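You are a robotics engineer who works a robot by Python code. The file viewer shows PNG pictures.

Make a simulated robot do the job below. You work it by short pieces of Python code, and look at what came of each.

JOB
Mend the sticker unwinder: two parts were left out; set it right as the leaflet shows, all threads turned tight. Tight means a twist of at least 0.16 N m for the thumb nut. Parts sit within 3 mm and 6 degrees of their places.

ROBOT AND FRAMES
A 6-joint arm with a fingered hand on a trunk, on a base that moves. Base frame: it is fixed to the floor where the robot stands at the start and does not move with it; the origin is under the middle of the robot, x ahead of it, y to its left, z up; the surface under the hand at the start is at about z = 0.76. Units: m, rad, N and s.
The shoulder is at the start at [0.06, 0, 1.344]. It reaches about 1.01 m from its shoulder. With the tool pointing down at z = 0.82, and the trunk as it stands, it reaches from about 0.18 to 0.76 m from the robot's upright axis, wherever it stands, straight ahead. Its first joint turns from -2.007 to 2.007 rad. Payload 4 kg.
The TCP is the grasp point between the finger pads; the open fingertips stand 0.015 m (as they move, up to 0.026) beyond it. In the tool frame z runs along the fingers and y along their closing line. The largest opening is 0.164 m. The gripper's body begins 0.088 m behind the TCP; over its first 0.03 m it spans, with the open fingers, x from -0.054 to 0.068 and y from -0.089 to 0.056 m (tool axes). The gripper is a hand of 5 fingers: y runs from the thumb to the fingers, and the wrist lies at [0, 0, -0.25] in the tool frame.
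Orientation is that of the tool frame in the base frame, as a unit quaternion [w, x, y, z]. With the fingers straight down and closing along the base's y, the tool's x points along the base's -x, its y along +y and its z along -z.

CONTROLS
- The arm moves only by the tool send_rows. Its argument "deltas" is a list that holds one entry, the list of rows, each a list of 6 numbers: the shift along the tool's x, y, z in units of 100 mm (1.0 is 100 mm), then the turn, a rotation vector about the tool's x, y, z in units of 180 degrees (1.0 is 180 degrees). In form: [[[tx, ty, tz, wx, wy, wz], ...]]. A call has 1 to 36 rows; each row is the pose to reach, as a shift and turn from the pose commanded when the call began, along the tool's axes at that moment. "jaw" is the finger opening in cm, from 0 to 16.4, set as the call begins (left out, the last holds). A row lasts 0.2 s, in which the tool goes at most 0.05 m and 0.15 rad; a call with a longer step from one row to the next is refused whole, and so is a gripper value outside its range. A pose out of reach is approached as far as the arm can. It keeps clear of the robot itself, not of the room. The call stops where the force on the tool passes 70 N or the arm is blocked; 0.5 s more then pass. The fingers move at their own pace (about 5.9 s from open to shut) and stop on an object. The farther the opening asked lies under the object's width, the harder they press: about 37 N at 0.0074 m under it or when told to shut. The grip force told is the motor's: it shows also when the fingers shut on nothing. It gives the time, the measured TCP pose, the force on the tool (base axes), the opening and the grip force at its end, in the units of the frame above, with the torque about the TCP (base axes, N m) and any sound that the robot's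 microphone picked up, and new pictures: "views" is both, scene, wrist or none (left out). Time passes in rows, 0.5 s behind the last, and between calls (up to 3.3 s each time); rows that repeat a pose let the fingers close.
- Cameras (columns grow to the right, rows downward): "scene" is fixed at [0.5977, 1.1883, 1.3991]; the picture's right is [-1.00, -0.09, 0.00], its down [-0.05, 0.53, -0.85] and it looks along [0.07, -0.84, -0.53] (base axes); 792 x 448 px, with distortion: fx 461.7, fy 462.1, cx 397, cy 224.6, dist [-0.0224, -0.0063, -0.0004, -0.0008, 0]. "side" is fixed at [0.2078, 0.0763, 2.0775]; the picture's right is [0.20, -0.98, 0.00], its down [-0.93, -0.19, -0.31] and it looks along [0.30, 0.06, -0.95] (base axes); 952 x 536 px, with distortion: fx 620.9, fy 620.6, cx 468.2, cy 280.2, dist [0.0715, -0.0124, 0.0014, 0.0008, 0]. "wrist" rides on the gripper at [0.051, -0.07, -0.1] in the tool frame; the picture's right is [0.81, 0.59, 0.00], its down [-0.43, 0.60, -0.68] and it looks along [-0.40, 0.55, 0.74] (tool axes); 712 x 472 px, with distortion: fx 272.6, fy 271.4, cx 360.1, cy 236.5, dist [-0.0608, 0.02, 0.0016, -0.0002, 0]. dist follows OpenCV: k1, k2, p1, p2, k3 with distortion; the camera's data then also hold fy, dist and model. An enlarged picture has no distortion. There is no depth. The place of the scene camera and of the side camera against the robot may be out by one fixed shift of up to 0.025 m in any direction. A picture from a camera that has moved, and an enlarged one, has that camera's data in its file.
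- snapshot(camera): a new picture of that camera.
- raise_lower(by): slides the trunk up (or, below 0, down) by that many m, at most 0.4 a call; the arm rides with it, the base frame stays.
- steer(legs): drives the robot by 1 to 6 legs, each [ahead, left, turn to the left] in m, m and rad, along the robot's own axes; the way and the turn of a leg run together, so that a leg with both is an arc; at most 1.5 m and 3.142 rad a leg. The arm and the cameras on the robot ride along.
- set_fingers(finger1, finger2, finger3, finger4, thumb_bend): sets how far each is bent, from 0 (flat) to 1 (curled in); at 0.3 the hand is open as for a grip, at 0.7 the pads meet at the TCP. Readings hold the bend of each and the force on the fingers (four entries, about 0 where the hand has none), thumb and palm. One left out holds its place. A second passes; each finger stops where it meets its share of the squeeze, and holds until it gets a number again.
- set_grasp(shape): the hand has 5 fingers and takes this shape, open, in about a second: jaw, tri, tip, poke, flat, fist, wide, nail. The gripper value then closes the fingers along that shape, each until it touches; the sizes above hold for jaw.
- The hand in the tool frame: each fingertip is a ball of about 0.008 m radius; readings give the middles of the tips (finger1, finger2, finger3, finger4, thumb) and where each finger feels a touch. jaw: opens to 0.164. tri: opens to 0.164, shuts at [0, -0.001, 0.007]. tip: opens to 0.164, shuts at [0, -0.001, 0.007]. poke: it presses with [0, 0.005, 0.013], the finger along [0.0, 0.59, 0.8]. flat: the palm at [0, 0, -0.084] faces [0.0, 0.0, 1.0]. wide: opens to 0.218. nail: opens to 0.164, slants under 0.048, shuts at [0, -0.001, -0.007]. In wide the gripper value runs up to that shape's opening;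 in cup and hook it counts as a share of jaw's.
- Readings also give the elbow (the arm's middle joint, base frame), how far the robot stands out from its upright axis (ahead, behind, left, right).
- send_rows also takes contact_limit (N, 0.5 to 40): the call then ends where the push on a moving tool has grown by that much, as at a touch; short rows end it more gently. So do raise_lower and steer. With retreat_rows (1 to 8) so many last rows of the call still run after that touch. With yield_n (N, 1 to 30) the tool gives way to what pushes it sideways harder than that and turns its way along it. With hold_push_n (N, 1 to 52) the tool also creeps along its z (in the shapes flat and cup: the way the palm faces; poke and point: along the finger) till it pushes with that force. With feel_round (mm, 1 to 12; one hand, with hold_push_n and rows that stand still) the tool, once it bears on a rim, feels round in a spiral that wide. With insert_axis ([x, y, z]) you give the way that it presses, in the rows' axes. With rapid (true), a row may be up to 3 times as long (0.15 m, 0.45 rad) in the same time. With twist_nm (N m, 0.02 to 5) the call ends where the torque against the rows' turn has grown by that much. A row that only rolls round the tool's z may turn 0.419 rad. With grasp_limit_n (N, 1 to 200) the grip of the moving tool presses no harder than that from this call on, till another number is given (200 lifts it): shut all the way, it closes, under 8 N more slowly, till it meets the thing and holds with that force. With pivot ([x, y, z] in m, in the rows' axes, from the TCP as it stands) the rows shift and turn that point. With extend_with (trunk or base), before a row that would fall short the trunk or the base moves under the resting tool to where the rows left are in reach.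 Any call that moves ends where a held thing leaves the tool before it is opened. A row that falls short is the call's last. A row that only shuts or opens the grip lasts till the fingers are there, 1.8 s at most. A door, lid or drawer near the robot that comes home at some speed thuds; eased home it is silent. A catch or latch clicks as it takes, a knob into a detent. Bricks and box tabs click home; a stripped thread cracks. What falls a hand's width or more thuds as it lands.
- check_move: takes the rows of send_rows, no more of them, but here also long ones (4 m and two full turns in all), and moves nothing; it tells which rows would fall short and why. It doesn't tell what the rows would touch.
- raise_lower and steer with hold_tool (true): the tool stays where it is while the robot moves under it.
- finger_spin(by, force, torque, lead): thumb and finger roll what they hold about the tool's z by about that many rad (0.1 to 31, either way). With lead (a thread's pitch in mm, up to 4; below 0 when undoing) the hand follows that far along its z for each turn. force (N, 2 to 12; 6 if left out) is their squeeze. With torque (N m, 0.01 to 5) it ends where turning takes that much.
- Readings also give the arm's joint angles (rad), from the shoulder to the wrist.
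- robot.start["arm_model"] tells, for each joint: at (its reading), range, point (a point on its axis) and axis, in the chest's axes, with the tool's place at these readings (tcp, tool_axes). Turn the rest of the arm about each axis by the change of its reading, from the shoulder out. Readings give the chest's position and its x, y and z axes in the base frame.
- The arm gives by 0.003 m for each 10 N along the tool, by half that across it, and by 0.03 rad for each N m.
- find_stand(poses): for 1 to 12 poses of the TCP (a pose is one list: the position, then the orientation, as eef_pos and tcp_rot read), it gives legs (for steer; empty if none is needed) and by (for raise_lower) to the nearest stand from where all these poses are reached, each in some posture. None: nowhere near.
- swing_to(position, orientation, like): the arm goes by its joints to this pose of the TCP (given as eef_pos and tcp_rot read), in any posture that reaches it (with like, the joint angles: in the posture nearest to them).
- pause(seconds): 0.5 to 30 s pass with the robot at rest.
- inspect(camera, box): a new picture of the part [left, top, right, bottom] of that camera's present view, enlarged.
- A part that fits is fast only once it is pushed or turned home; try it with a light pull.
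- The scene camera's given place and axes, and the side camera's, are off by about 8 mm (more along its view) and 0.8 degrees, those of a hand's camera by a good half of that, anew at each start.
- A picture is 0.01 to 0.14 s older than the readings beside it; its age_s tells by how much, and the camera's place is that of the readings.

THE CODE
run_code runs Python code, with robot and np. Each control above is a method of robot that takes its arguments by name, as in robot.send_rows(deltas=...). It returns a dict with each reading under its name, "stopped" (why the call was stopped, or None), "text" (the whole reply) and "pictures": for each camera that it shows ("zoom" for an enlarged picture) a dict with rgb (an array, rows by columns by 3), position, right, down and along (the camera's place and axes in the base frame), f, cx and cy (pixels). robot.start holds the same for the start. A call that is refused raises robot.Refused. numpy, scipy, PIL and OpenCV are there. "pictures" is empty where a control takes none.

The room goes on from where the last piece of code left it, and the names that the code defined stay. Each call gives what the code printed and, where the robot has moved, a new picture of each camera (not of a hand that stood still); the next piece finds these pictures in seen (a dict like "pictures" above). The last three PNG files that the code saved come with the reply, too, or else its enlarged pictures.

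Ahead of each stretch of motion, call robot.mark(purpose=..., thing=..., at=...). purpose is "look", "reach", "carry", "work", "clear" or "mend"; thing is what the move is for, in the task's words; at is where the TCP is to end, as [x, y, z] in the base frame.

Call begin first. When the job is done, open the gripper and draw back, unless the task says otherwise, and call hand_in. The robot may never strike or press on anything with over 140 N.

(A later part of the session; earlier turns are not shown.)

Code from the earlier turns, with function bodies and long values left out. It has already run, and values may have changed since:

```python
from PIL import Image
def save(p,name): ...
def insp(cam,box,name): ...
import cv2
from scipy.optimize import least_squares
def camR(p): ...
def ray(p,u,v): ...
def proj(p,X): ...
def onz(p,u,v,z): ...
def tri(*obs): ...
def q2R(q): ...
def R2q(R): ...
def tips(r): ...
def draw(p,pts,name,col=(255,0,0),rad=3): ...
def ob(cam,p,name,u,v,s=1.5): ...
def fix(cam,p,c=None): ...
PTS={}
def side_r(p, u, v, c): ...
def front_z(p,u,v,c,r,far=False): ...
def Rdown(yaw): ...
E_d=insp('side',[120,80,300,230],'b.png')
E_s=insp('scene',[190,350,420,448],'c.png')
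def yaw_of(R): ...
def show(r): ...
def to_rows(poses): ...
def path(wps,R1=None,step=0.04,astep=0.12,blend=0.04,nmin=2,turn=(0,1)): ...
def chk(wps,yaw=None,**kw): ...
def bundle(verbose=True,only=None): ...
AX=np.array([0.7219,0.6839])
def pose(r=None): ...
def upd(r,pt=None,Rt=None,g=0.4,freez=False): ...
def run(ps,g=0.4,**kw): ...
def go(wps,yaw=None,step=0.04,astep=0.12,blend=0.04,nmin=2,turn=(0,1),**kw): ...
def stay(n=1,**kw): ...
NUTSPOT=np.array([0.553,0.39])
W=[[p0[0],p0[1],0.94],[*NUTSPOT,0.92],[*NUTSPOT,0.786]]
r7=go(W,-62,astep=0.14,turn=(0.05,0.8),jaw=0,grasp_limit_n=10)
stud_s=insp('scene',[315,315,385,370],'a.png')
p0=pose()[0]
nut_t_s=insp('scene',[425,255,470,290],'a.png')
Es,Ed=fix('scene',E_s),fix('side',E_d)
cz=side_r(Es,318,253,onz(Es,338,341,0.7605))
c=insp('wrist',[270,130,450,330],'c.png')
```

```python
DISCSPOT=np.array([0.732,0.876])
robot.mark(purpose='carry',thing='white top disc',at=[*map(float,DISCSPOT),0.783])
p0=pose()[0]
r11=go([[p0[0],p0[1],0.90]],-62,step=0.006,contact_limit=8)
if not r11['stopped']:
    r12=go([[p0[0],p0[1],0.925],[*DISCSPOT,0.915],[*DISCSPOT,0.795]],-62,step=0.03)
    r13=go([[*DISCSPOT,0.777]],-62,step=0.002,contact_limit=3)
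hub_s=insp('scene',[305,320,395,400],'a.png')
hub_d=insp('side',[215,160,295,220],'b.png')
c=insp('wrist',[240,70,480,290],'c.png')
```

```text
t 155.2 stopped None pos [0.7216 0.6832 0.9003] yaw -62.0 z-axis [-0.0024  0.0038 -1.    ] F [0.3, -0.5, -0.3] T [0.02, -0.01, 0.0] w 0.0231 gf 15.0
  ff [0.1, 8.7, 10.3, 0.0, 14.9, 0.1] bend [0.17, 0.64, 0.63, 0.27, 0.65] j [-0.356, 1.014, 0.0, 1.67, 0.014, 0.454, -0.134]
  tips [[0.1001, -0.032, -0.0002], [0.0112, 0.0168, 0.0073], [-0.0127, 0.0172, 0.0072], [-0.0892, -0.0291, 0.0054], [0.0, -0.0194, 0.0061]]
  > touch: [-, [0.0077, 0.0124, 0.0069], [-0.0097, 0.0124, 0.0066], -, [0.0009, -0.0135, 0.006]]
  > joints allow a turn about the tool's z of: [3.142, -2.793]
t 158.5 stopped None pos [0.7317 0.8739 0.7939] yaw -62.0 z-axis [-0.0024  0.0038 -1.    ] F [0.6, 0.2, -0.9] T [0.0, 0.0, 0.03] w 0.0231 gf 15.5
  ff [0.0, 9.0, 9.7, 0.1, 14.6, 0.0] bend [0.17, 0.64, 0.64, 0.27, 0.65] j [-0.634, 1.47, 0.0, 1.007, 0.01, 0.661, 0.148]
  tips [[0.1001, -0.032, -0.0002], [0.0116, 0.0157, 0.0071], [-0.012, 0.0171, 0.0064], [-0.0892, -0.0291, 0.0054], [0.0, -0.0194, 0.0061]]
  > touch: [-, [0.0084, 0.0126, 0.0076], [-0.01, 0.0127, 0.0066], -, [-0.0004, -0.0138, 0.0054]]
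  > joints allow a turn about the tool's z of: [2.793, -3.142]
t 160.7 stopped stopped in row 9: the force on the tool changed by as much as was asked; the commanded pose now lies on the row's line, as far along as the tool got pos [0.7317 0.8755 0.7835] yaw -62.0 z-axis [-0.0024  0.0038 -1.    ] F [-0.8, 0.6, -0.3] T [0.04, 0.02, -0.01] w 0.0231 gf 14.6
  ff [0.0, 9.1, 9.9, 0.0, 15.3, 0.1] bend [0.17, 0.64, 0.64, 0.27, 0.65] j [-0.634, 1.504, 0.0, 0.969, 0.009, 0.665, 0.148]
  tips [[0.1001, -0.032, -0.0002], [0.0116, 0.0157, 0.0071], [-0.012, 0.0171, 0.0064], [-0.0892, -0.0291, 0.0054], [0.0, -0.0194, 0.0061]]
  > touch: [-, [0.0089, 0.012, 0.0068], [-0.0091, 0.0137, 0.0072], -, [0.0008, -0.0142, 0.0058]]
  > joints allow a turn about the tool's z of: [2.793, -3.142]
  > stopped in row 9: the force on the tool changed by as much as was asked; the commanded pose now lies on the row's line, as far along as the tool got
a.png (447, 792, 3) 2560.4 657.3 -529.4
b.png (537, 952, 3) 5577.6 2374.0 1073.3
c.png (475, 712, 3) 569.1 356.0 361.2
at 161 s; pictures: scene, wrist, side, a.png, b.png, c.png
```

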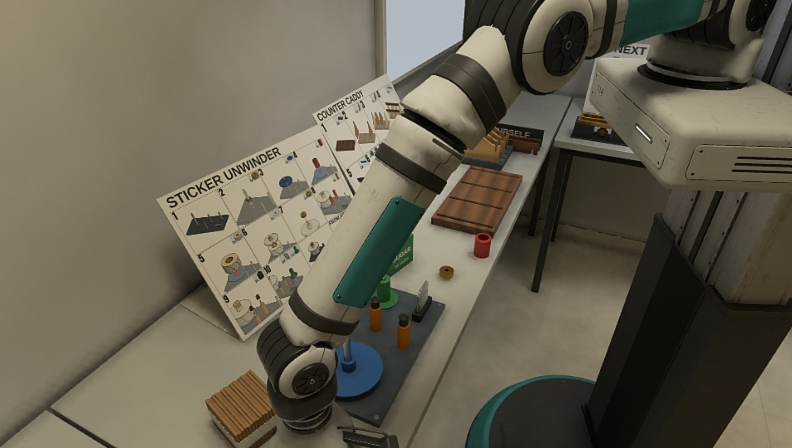

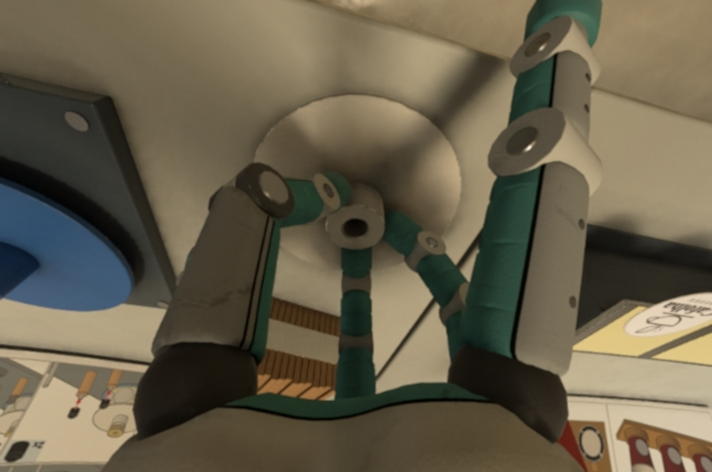

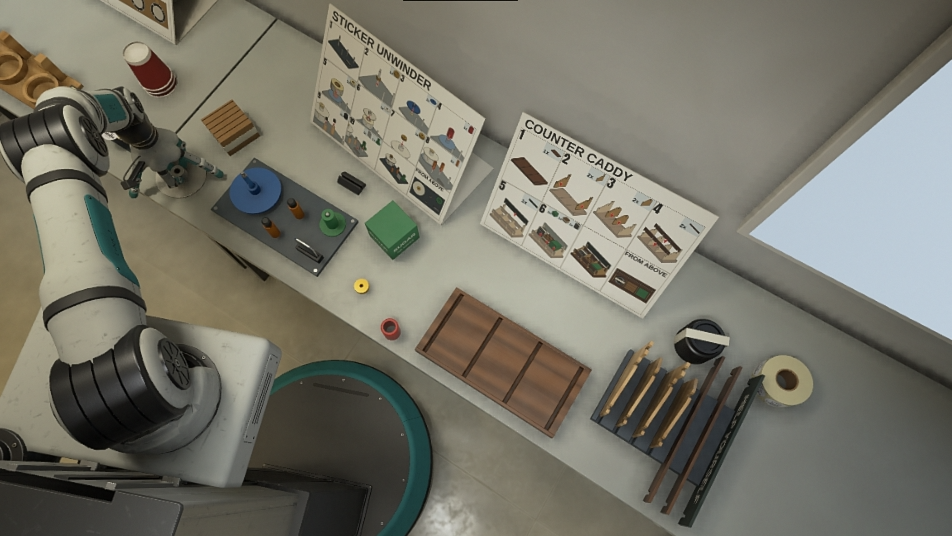

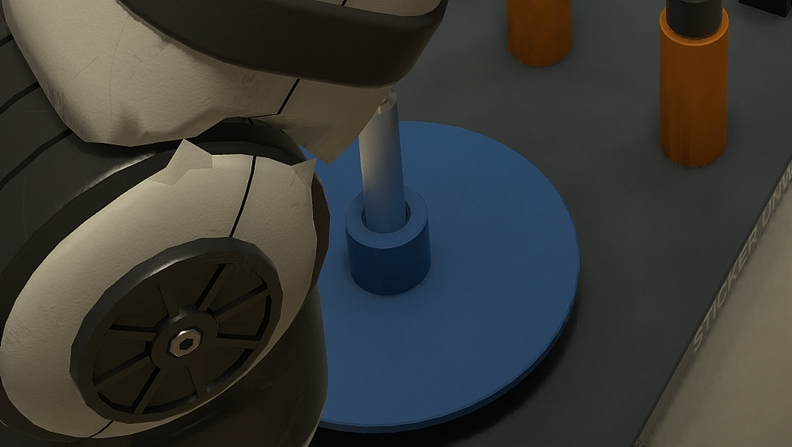

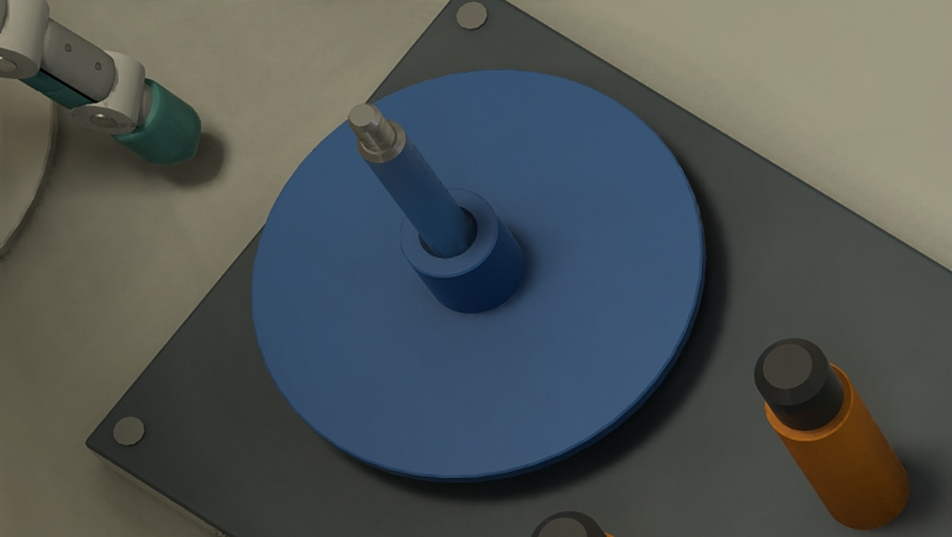

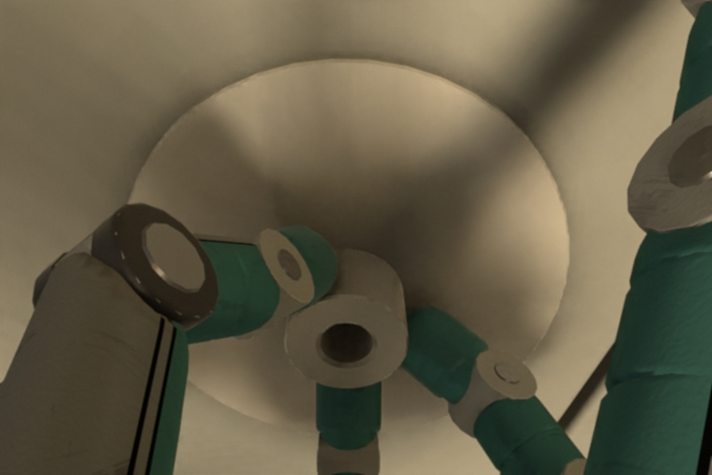

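```python
disc_w0=c
nut_t_d=insp('side',[340,270,385,302],'a.png')
print('stud',tri((fix('scene',stud_s),362,137),(fix('side',hub_d),362,116)))
print('blue hub',tri((fix('scene',hub_s),387,216),(fix('side',hub_d),449,232)), side_r(fix('scene',hub_s),345,218,AX),side_r(fix('scene',hub_s),429,216,AX))
RED=PTS['red'][:2].copy()
robot.mark(purpose='clear',thing='white top disc',at=[*map(float,DISCSPOT),0.784])
stay(2,jaw=5.2)
robot.mark(purpose='reach',thing='red sleeve',at=[*map(float,RED),0.801])
p0=pose()[0]
r14=go([[p0[0],p0[1],0.94],[*RED,0.91],[*RED,0.835]],-125,step=0.04,turn=(0.15,0.9))
b=insp('scene',[440,195,530,275],'b.png')
c=insp('wrist',[270,110,450,290],'c.png')
```

```text
a.png (537, 952, 3) 9628.0 2111.6 178.8
stud (array([0.7219, 0.6842, 0.8729]), [0.0001, 0.0001])
blue hub (array([0.7219, 0.6841, 0.8094]), [0.0002, 0.0002]) (-0.0124, 0.8107) (0.0128, 0.807)
t 162.4 stopped None pos [0.7317 0.8754 0.7833] yaw -62.0 z-axis [-0.0024  0.0038 -1.    ] F [-0.5, 0.6, -0.2] T [0.04, 0.01, -0.03] w 0.0538 gf 0.0
  ff [0.0, 0.0, 0.0, 0.1, 0.1, 0.1] bend [0.09, 0.57, 0.57, 0.0, 0.57] j [-0.634, 1.504, 0.0, 0.969, 0.009, 0.665, 0.148]
  tips [[0.108, -0.0352, -0.0066], [0.0203, 0.0278, 0.0063], [-0.0201, 0.0276, 0.006], [-0.1124, -0.0369, -0.0101], [0.0001, -0.0343, 0.0055]]
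  > mean force: [0.01, 0.16, 0.65]
  > joints allow a turn about the tool's z of: [2.793, -3.142]
t 168.7 stopped None pos [0.4697 0.3004 0.8341] yaw -124.8 z-axis [ 0.0036 -0.0026 -1.    ] F [0.9, 0.6, 0.2] T [0.0, -0.04, 0.02] w 0.0535 gf 0.1
  ff [0.0, 0.1, 0.0, 0.1, 0.0, 0.0] bend [0.09, 0.57, 0.57, 0.0, 0.57] j [0.667, 1.035, 0.0, 2.238, -0.005, -0.138, -0.044]
  tips [[0.108, -0.0352, -0.0066], [0.0203, 0.0278, 0.0063], [-0.0201, 0.0276, 0.006], [-0.1124, -0.0369, -0.0101], [0.0001, -0.0343, 0.0055]]
  > joints allow a turn about the tool's z of: [2.967, -2.967]
b.png (447, 792, 3) 2576.4 -96.2 165.2
c.png (475, 712, 3) 703.4 356.1 334.9
at 169 s; pictures: scene, wrist, side, a.png, b.png, c.png
```

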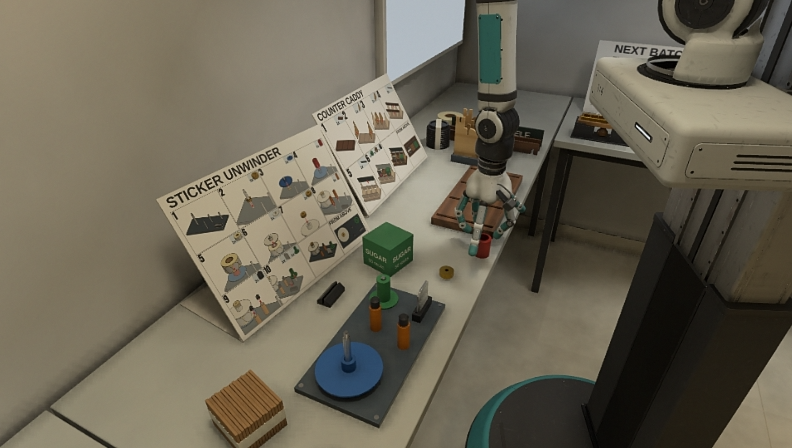

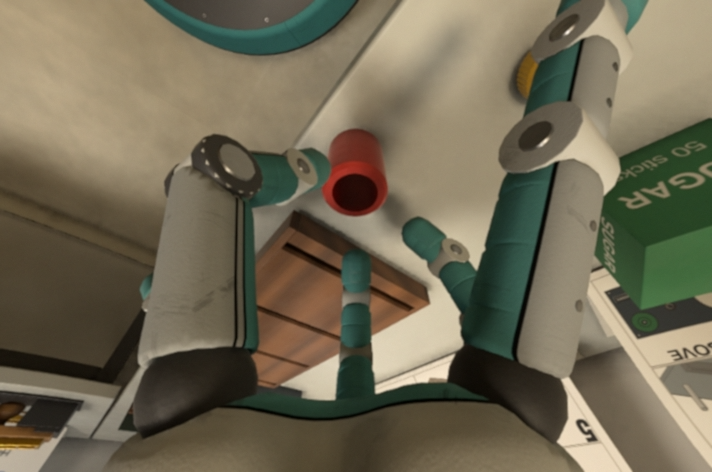

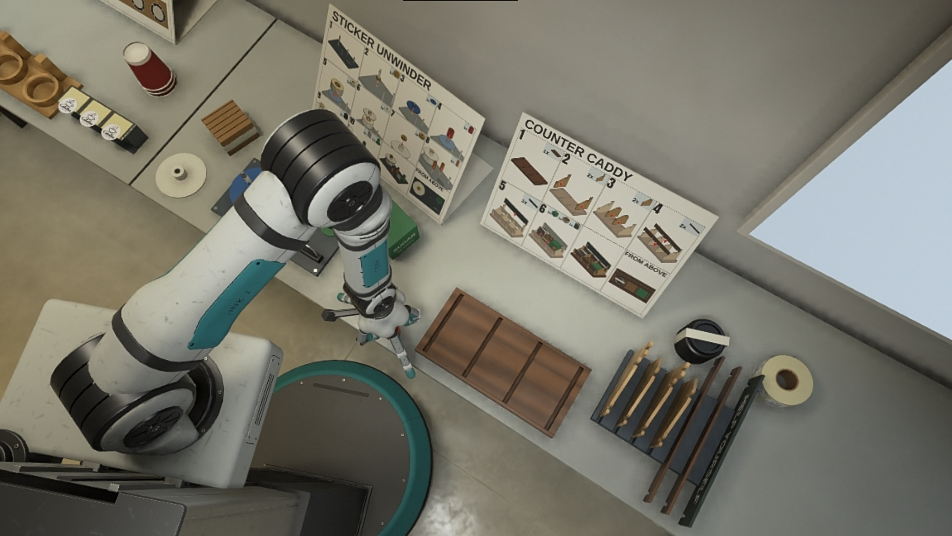

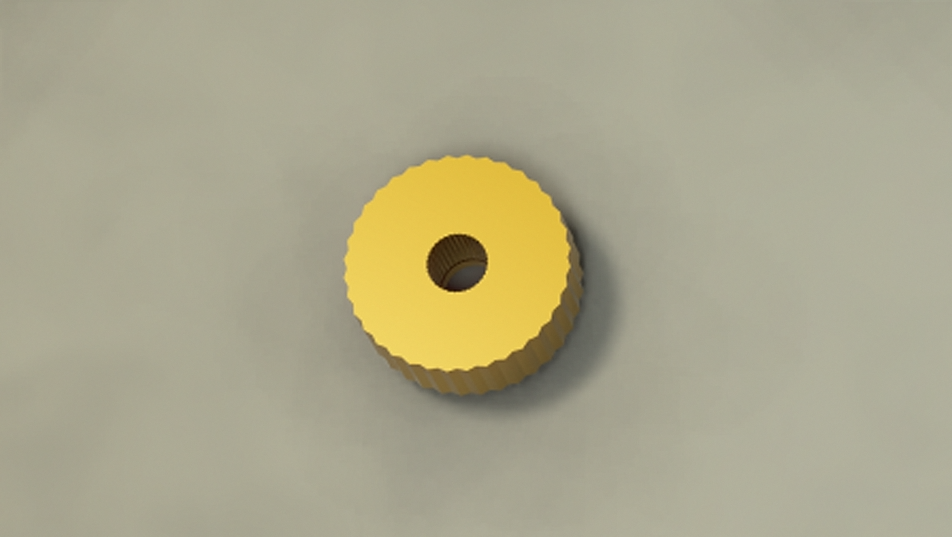

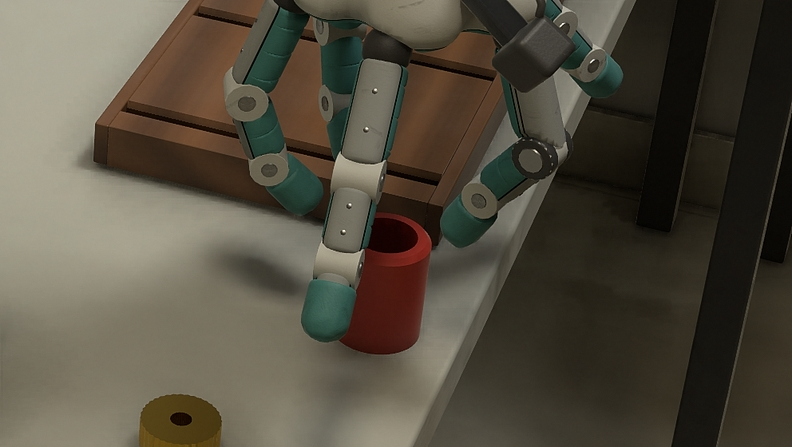

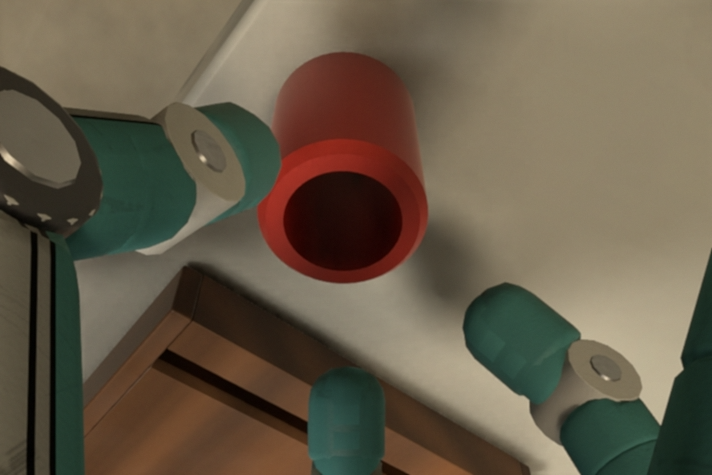

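```python
print('red by wrist',onz(fix('wrist',c),343,220,0.8076),RED)
print('nut on table',tri((fix('scene',nut_t_s),384,192),(fix('side',nut_t_d),457,263)))
disc_d=insp('side',[145,145,215,205],'a.png')
go([[*RED,0.801]],-125,step=0.015,jaw=4.8)
r15=stay(5,jaw=0,grasp_limit_n=15)
red_w0=insp('wrist',[270,130,450,310],'c.png')
if r15['width']>0.025:
    robot.mark(purpose='carry',thing='red sleeve',at=[*map(float,AX),0.828])
    p0=pose()[0]
    r16=go([[p0[0],p0[1],0.935],[*AX,0.965],[*AX,0.925]],-62,step=0.035,turn=(0.15,0.9))
    a=insp('scene',[310,290,385,360],'a.png')
    b=insp('side',[210,140,275,200],'b.png')
    c=insp('wrist',[270,130,450,310],'c.png')
```

```text
red by wrist [0.4677 0.3019 0.8076] [0.4683 0.3006]
nut on table (array([0.5526, 0.3902, 0.7757]), [0.0001, 0.0001])
a.png (537, 952, 3) 5600.7 3036.4 1205.6
t 169.8 stopped None pos [0.4705 0.2998 0.7996] yaw -124.8 z-axis [ 0.0036 -0.0026 -1.    ] F [0.0, -0.6, -0.2] T [-0.02, -0.02, 0.0] w 0.0477 gf 0.1
  ff [0.1, 0.1, 0.0, 0.0, 0.1, 0.0] bend [0.0, 0.59, 0.58, 0.0, 0.58] j [0.667, 1.14, 0.0, 2.168, -0.003, -0.173, -0.045]
  tips [[0.1118, -0.036, -0.009], [0.0192, 0.0262, 0.007], [-0.0196, 0.0249, 0.0074], [-0.1116, -0.0365, -0.0118], [-0.0001, -0.0313, 0.0059]]
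  > joints allow a turn about the tool's z of: [2.967, -2.967]
t 172.0 stopped None pos [0.4703 0.2999 0.7997] yaw -124.8 z-axis [ 0.0036 -0.0026 -1.    ] F [0.4, -0.5, 0.4] T [0.01, 0.04, -0.01] w 0.0329 gf 15.2
  ff [0.0, 8.6, 8.0, 0.1, 14.1, 0.0] bend [0.26, 0.62, 0.62, 0.21, 0.62] j [0.667, 1.14, 0.0, 2.168, -0.003, -0.173, -0.045]
  tips [[0.0902, -0.029, 0.006], [0.0136, 0.0192, 0.0057], [-0.0141, 0.0191, 0.0055], [-0.0955, -0.0312, 0.0022], [0.0001, -0.0229, 0.0057]]
  > mean force: [-0.02, -0.05, 0.3]
  > touch: [-, [0.011, 0.0147, 0.0061], [-0.0118, 0.0141, 0.0061], -, [-0.0006, -0.0187, 0.006]]
  > joints allow a turn about the tool's z of: [2.967, -2.967]
c.png (475, 712, 3) 705.7 356.1 281.7
t 177.4 stopped None pos [0.7226 0.6851 0.9269] yaw -62.2 z-axis [ 0.001   0.0017 -1.    ] F [-1.0, 0.1, 0.5] T [0.03, 0.01, 0.0] w 0.033 gf 14.8
  ff [0.0, 8.6, 8.1, 0.0, 14.1, 0.0] bend [0.27, 0.62, 0.62, 0.22, 0.62] j [-0.361, 0.951, 0.0, 1.703, 0.005, 0.485, -0.12]
  tips [[0.0893, -0.0287, 0.0057], [0.0136, 0.0192, 0.0057], [-0.0141, 0.0191, 0.0055], [-0.0938, -0.0307, 0.0031], [0.0001, -0.0229, 0.0057]]
  > touch: [-, [0.0112, 0.0148, 0.0058], [-0.0124, 0.0136, 0.0057], -, [-0.0003, -0.0173, 0.0059]]
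  > joints allow a turn about the tool's z of: [3.142, -2.793]
a.png (447, 792, 3) 2936.2 711.3 -416.0
b.png (537, 952, 3) 5585.3 2485.6 1251.2
c.png (475, 712, 3) 705.7 356.1 281.7
at 177 s; pictures: scene, wrist, side, a.png, b.png, c.png
```

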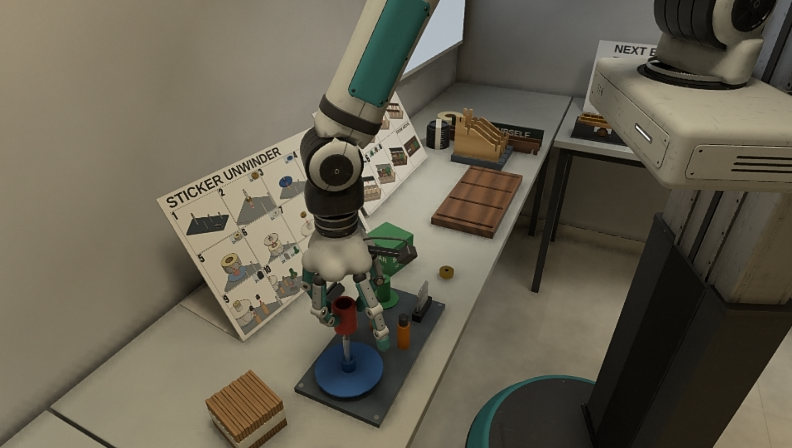

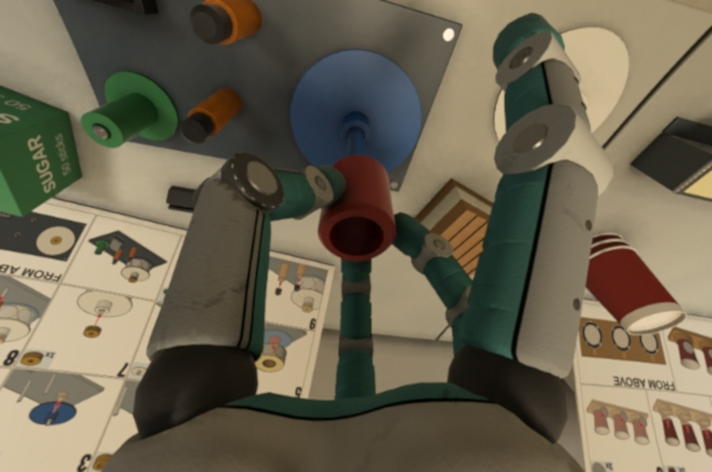

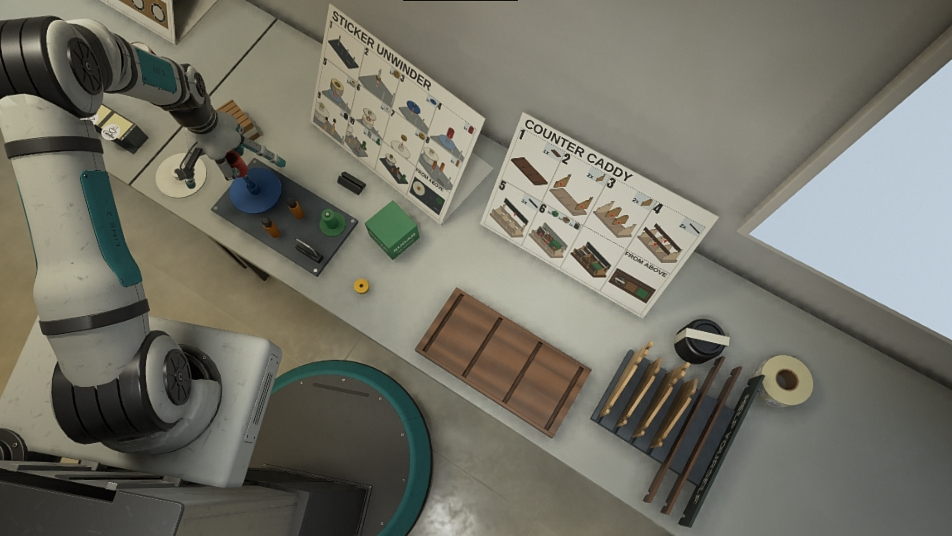

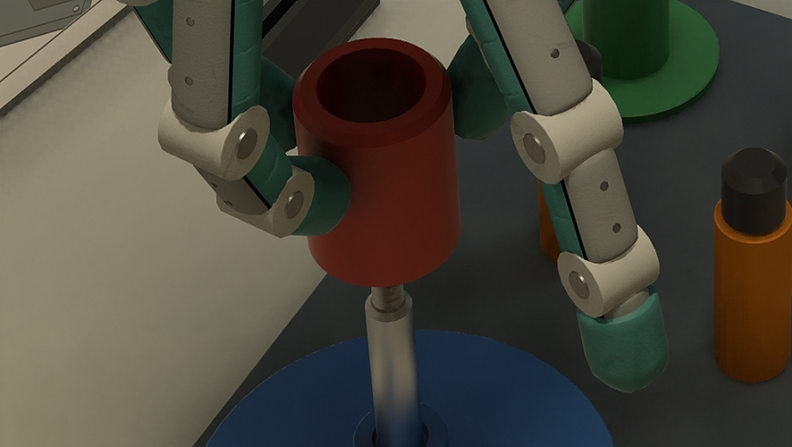

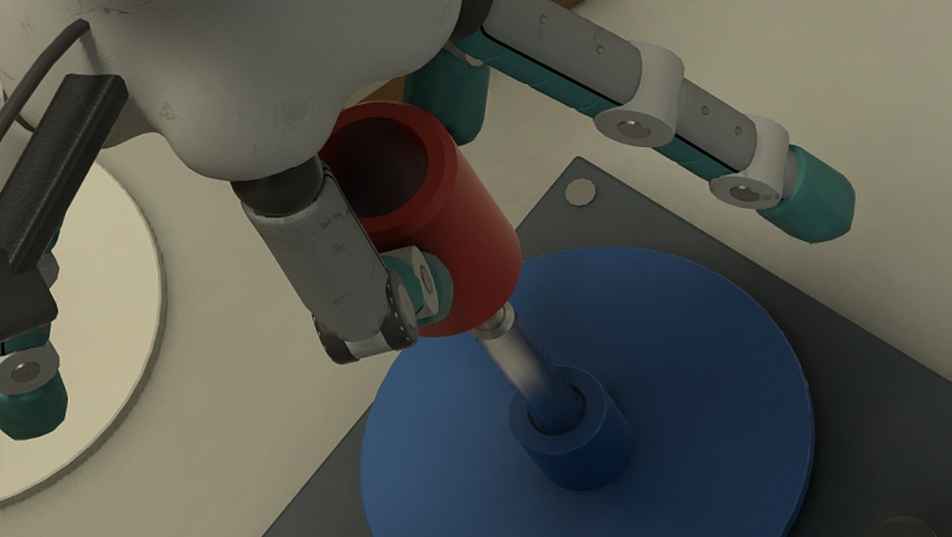

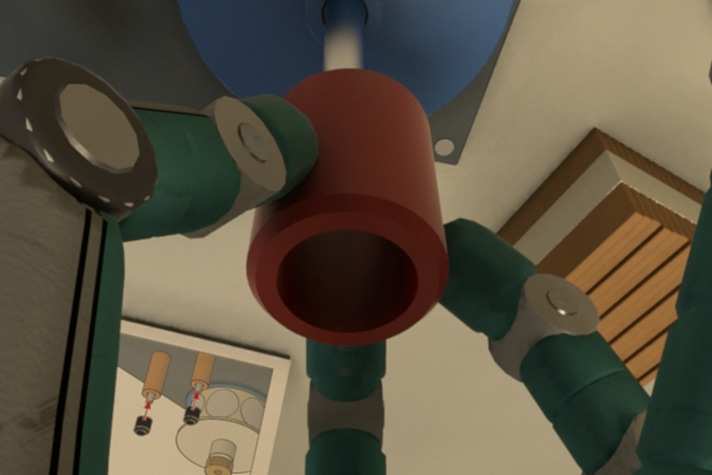

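```python
from scipy.ndimage import map_coordinates, gaussian_filter
def circ(c,r,ang,n=(0,0,1)):
    a=np.radians(np.asarray(ang,float)); P=np.c_[r*np.cos(a),r*np.sin(a),0*a]
    P[:,2]=-(P[:,0]*n[0]+P[:,1]*n[1])/n[2]; return np.array(c)+P
def fitcirc(views,c,r,fixr=False,fixz=False,w=8,it=3,tilt=False,out=None):
    # views: (picture, list of azimuths); edge search along the normals
    x=np.r_[c,r,0,0].astype(float); ims=[gaussian_filter(np.sqrt(p['rgb'].astype(float)),(1,1,0)) for p,_ in views]
    free=[0,1]+([] if fixz else [2])+([] if fixr else [3])+([4,5] if tilt else [])
    for k in range(it):
        E=[]; ww=w if k==0 else max(2.5,w/(k+1))
        for (p,ang),im in zip(views,ims):
            ang=np.asarray(ang,float); nn=(x[4],x[5],1)
            q=proj(p,circ(x[:3],x[3],ang,nn)); t=proj(p,circ(x[:3],x[3],ang+1,nn))-q; t/=np.linalg.norm(t,axis=1)[:,None]; n=np.c_[t[:,1],-t[:,0]]
            s=np.arange(-ww,ww+.01,.25); XY=q[:,None]+s[None,:,None]*n[:,None]
            v=np.stack([map_coordinates(im[...,ch],[XY[...,1],XY[...,0]],order=3,mode='nearest') for ch in range(3)],-1)
            g=np.linalg.norm(np.gradient(v,axis=1),axis=2); j=g.argmax(1); E.append((p,ang,q+s[j][:,None]*n,n))
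        def res(y):
            xx=x.copy(); xx[free]=y
            return np.concatenate([((proj(p,circ(xx[:3],xx[3],ang,(xx[4],xx[5],1)))-e)*n).sum(1) for p,ang,e,n in E])
        so=least_squares(res,x[free],loss='cauchy',f_scale=0.7,x_scale=0.001); x[free]=so.x
    if out:
        for (p,ang,e,n),name in zip(E,out):
            im=p['rgb'].copy()
            for u,v in proj(p,circ(x[:3],x[3],np.arange(0,360,5),(x[4],x[5],1))): cv2.circle(im,(int(u*16),int(v*16)),14,(0,255,255),-1,cv2.LINE_AA,4)
            Image.fromarray(im).save(name)
    print('circle',x,'med res',np.median(np.abs(so.fun)).round(2)); return x
A_,B_,C_=fix('scene',a),fix('side',b),fix('wrist',c)
top=tri((A_,371,86),(C_,347,281))[0]; print(top)
t=fitcirc([(A_,range(0,360,8)),(B_,range(-110,70,6))],top,0.013)
bt=fitcirc([(A_,range(30,185,5)),(B_,range(215,310,4))],t[:3]-[0,0,0.047],0.019,out=['a.png','b.png'])
print(pose())
```

```text
[0.7214 0.6851 0.935 ]
circle [0.7213 0.6856 0.9358 0.0131 0.     0.    ] med res 0.13
circle [0.7211 0.6858 0.8876 0.019  0.     0.    ] med res 0.11
(array([0.7222, 0.6844, 0.9258]), array([[-0.4685,  0.8835,  0.0004],
       [ 0.8835,  0.4685,  0.0007],
       [ 0.0004,  0.0007, -1.    ]]))
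at 177 s; pictures: a.png, b.png
```

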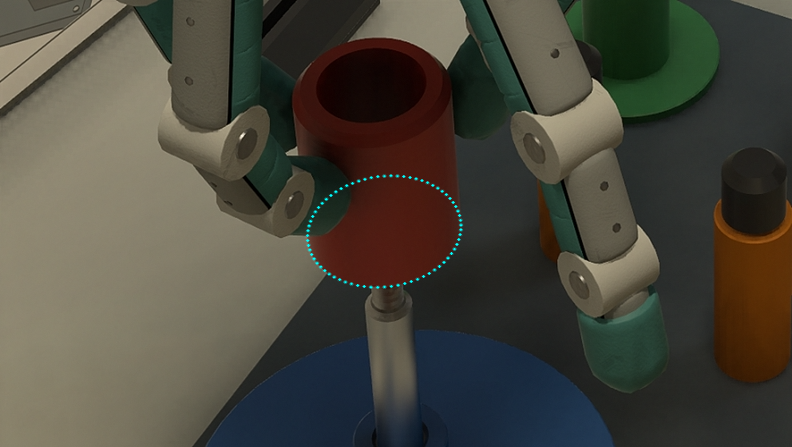

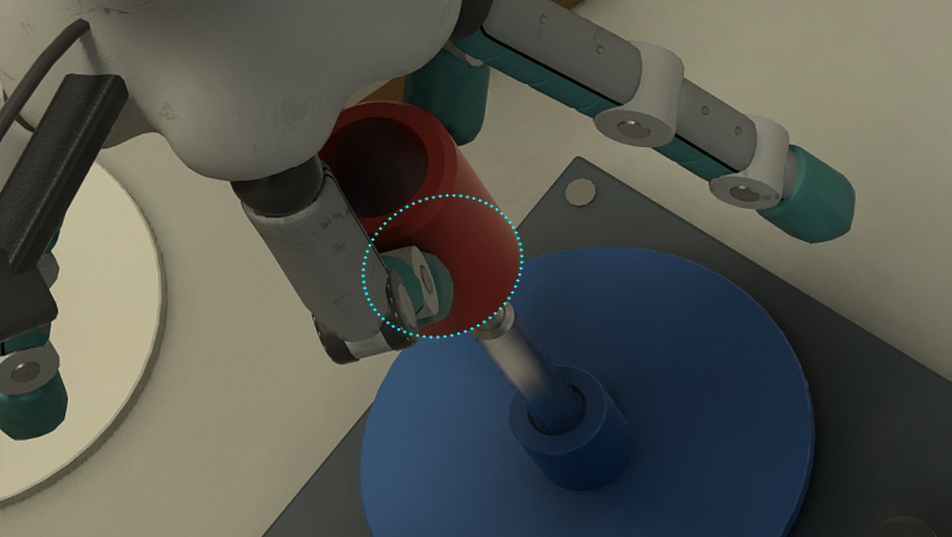

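```python
bh=fitcirc([(fix('scene',hub_s),range(0,200,5)),(fix('side',hub_d),range(100,360,5))],[0.7219,0.6841,0.8094],0.0124,w=4)
p0=pose()[0]; xy=p0[:2]+[0.0008,-0.0017]
r17=go([[*xy,p0[2]-0.015],[*xy,p0[2]-0.073]],-62,step=0.015)
a=insp('scene',[312,318,387,388],'a.png')
b=insp('side',[218,152,283,212],'b.png')
A_,B_=fix('scene',a),fix('side',b)
t=fitcirc([(A_,range(0,360,8)),(B_,range(-110,70,6))],[0.7219,0.6841,0.8628],0.0131,fixr=True,w=10)
bt=fitcirc([(A_,range(30,185,5)),(B_,range(215,310,4))],t[:3]-[0,0,0.0482],0.019,fixr=True,out=['a.png','b.png'])
```

```text
circle [0.722  0.6841 0.8097 0.0126 0.     0.    ] med res 0.25
t 179.4 stopped None pos [0.7218 0.6812 0.8521] yaw -62.2 z-axis [ 0.001   0.0017 -1.    ] F [-0.5, 0.7, -1.3] T [0.01, -0.04, 0.01] w 0.0334 gf 15.1
  ff [0.0, 8.6, 8.1, 0.1, 14.7, 0.0] bend [0.27, 0.62, 0.63, 0.22, 0.62] j [-0.354, 1.131, 0.0, 1.6, 0.005, 0.407, -0.127]
  tips [[0.0893, -0.0287, 0.0057], [0.0156, 0.0191, 0.0055], [-0.0141, 0.0191, 0.0055], [-0.0938, -0.0307, 0.0031], [0.0001, -0.0229, 0.0057]]
  > touch: [-, [0.012, 0.0147, 0.0054], [-0.011, 0.0138, 0.0057], -, [0.0009, -0.0176, 0.0064]]
  > joints allow a turn about the tool's z of: [3.142, -2.793]
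a.png (447, 792, 3) 2929.3 698.1 -592.9
b.png (537, 952, 3) 5585.3 2415.8 1145.2
circle [0.7212 0.6822 0.8608 0.0131 0.     0.    ] med res 0.09
circle [0.7213 0.6822 0.8125 0.019  0.     0.    ] med res 0.12
at 179 s; pictures: scene, wrist, side, a.png, b.png
```

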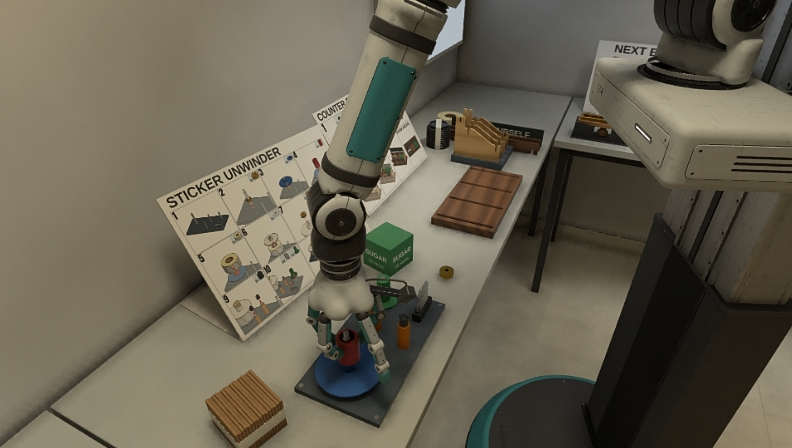

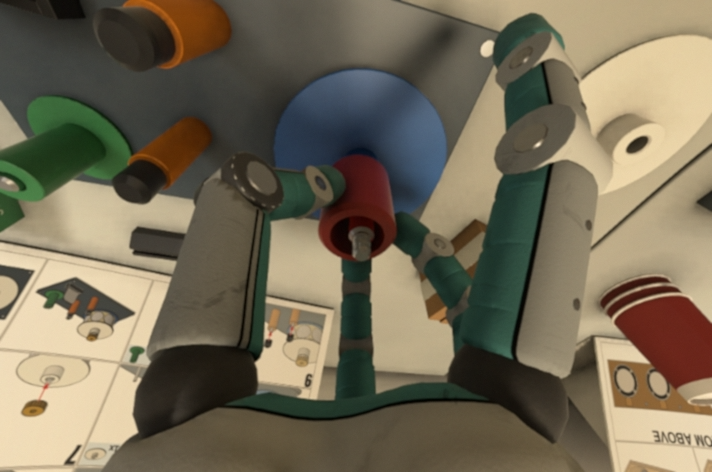

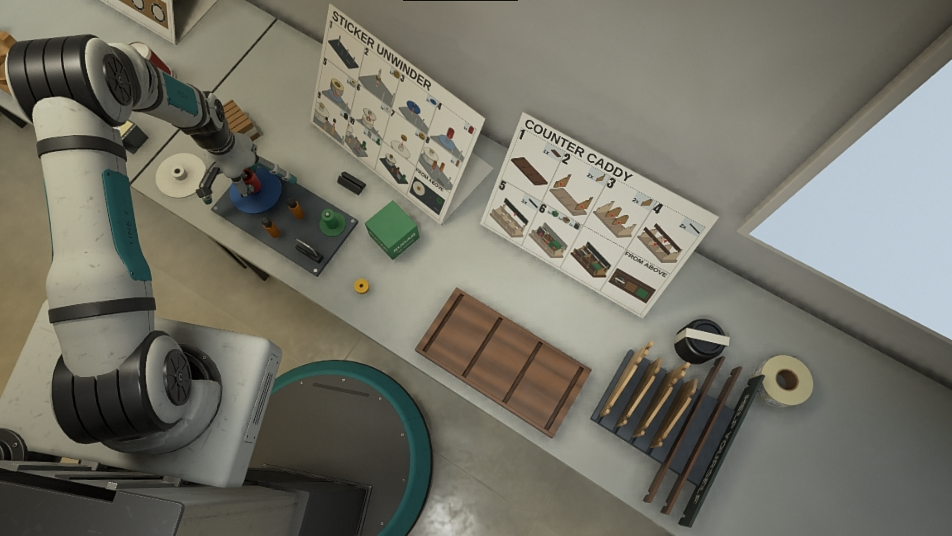

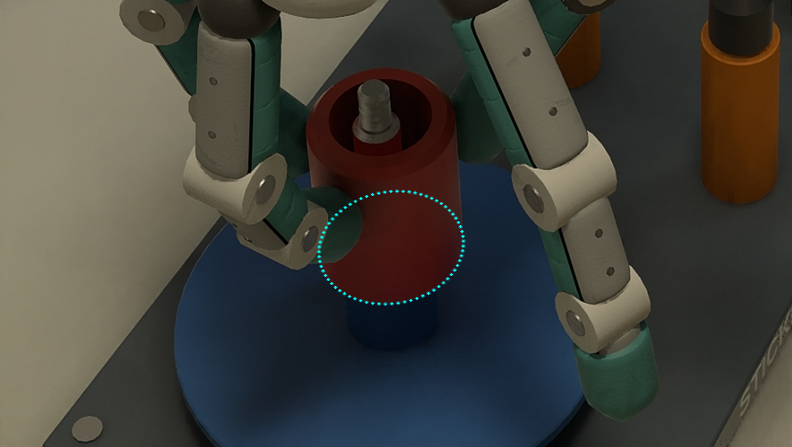

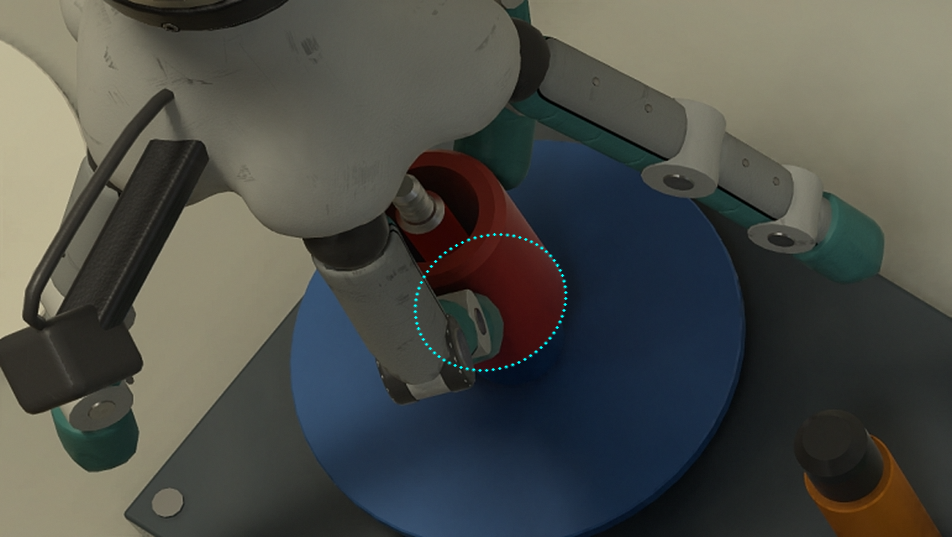

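```python
p0=pose()[0]; xy=p0[:2]+[0.0006,0.0015]; R=Rdown(np.radians(-62))
ps=[(np.r_[xy,p0[2]-0.0003],R),(np.r_[xy,p0[2]-0.001],R)]+[(np.r_[xy,p0[2]-d],R) for d in np.arange(0.0025,0.031,0.002)]
r18=run(ps,contact_limit=4)
a=insp('scene',[312,318,387,388],'a.png')
b=insp('side',[218,152,283,212],'b.png')
A_,B_=fix('scene',a),fix('side',b)
t=fitcirc([(A_,range(0,360,8)),(B_,range(-110,70,6))],[0.7219,0.6841,r18['eef_pos'][2]+0.0088],0.0131,fixr=True,w=10,out=['a.png','b.png'])
```

```text
t 183.3 stopped stopped in row 17: the force on the tool changed by as much as was asked; the commanded pose now lies on the row's line, as far along as the tool got pos [0.7235 0.683  0.8265] yaw -61.8 z-axis [-0.0034  0.0021 -1.    ] F [-0.9, 0.0, 1.7] T [0.01, -0.02, 0.01] w 0.0336 gf 15.2
  ff [0.1, 8.6, 8.5, 0.0, 14.9, 0.1] bend [0.27, 0.62, 0.63, 0.22, 0.62] j [-0.356, 1.197, 0.0, 1.546, 0.005, 0.396, -0.134]
  tips [[0.0893, -0.0287, 0.0057], [0.0135, 0.0183, 0.006], [-0.0141, 0.0191, 0.0055], [-0.0938, -0.0307, 0.0031], [0.0002, -0.0242, 0.0066]]
  > touch: [-, [0.0116, 0.0155, 0.006], [-0.012, 0.0139, 0.0063], -, [0.0002, -0.0182, 0.0056]]
  > joints allow a turn about the tool's z of: [3.142, -2.793]
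  > stopped in row 17: the force on the tool changed by as much as was asked; the commanded pose now lies on the row's line, as far along as the tool got
a.png (447, 792, 3) 2929.3 698.1 -592.9
b.png (537, 952, 3) 5585.3 2415.8 1145.2
circle [0.7232 0.6834 0.8361 0.0131 0.     0.    ] med res 0.17
at 183 s; pictures: scene, wrist, side, a.png, b.png
```

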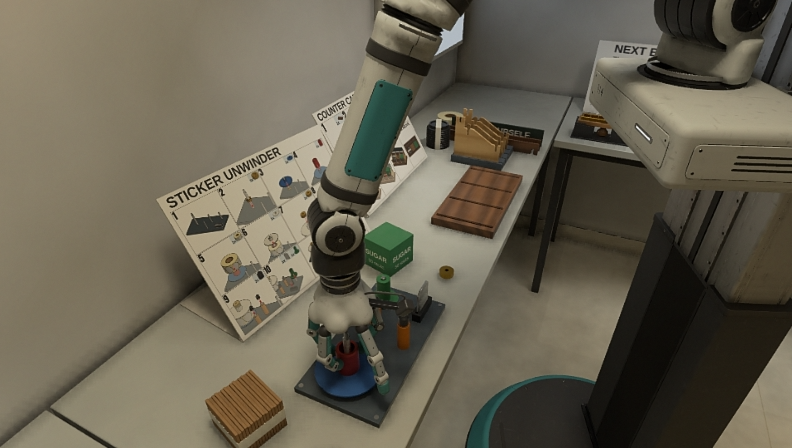

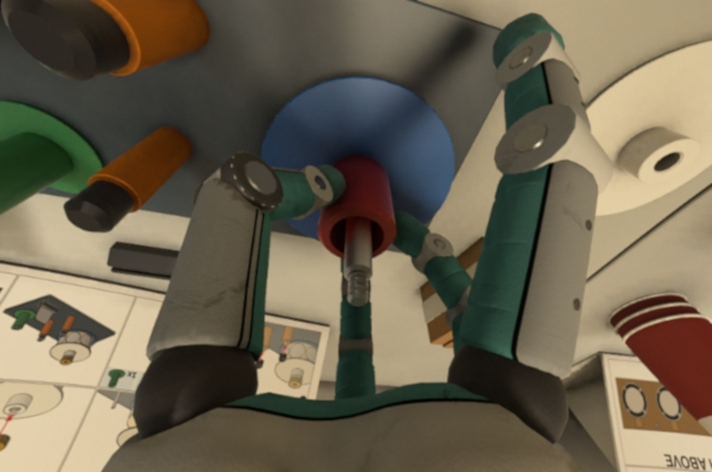

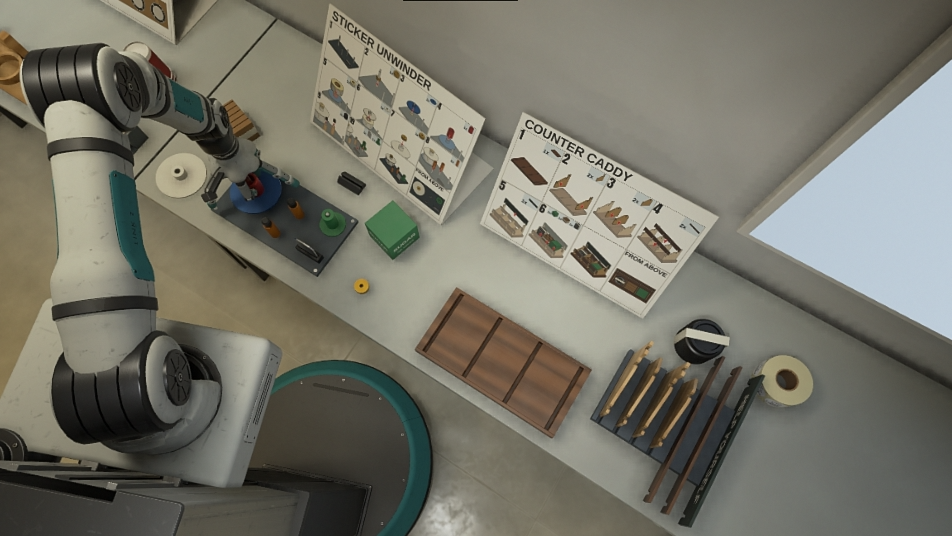

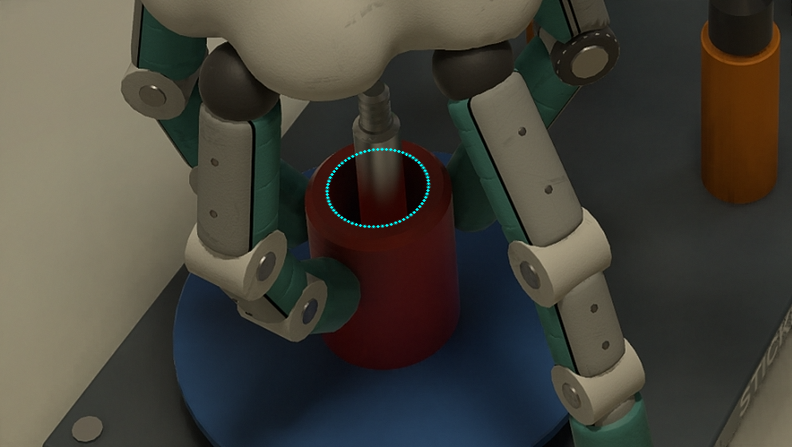

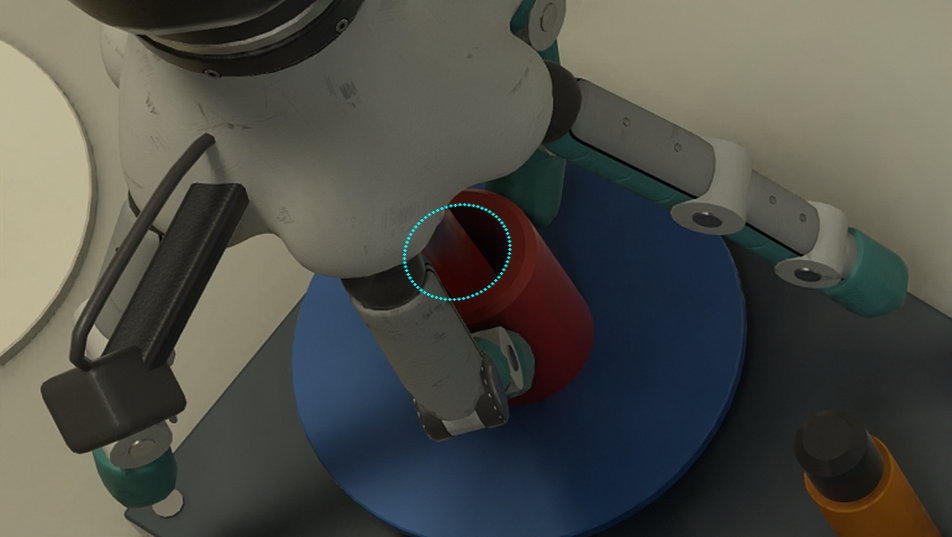

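```python
F_s=insp('scene',[420,100,500,155],'a.png')
F_d=insp('side',[700,335,825,420],'b.png')
Fs,Fd=fix('scene',F_s),fix('side',F_d)
rt=fitcirc([(Fd,list(range(-190,70,5))),(Fs,range(-100,50,5))],PTS['roll'],0.05,w=8,out=['a.png','b.png'])
ri=fitcirc([(Fd,list(range(0,360,5)))],rt[:3],0.020,w=4,fixz=True)
```

```text
a.png (447, 792, 3) 3736.6 -115.5 1009.9
b.png (537, 952, 3) 3945.1 -1357.7 -338.9
circle [ 0.5309 -0.5184  0.807   0.0501  0.      0.    ] med res 0.16
circle [ 0.5304 -0.5177  0.807   0.0197  0.      0.    ] med res 0.26
at 183 s; pictures: a.png, b.png
```

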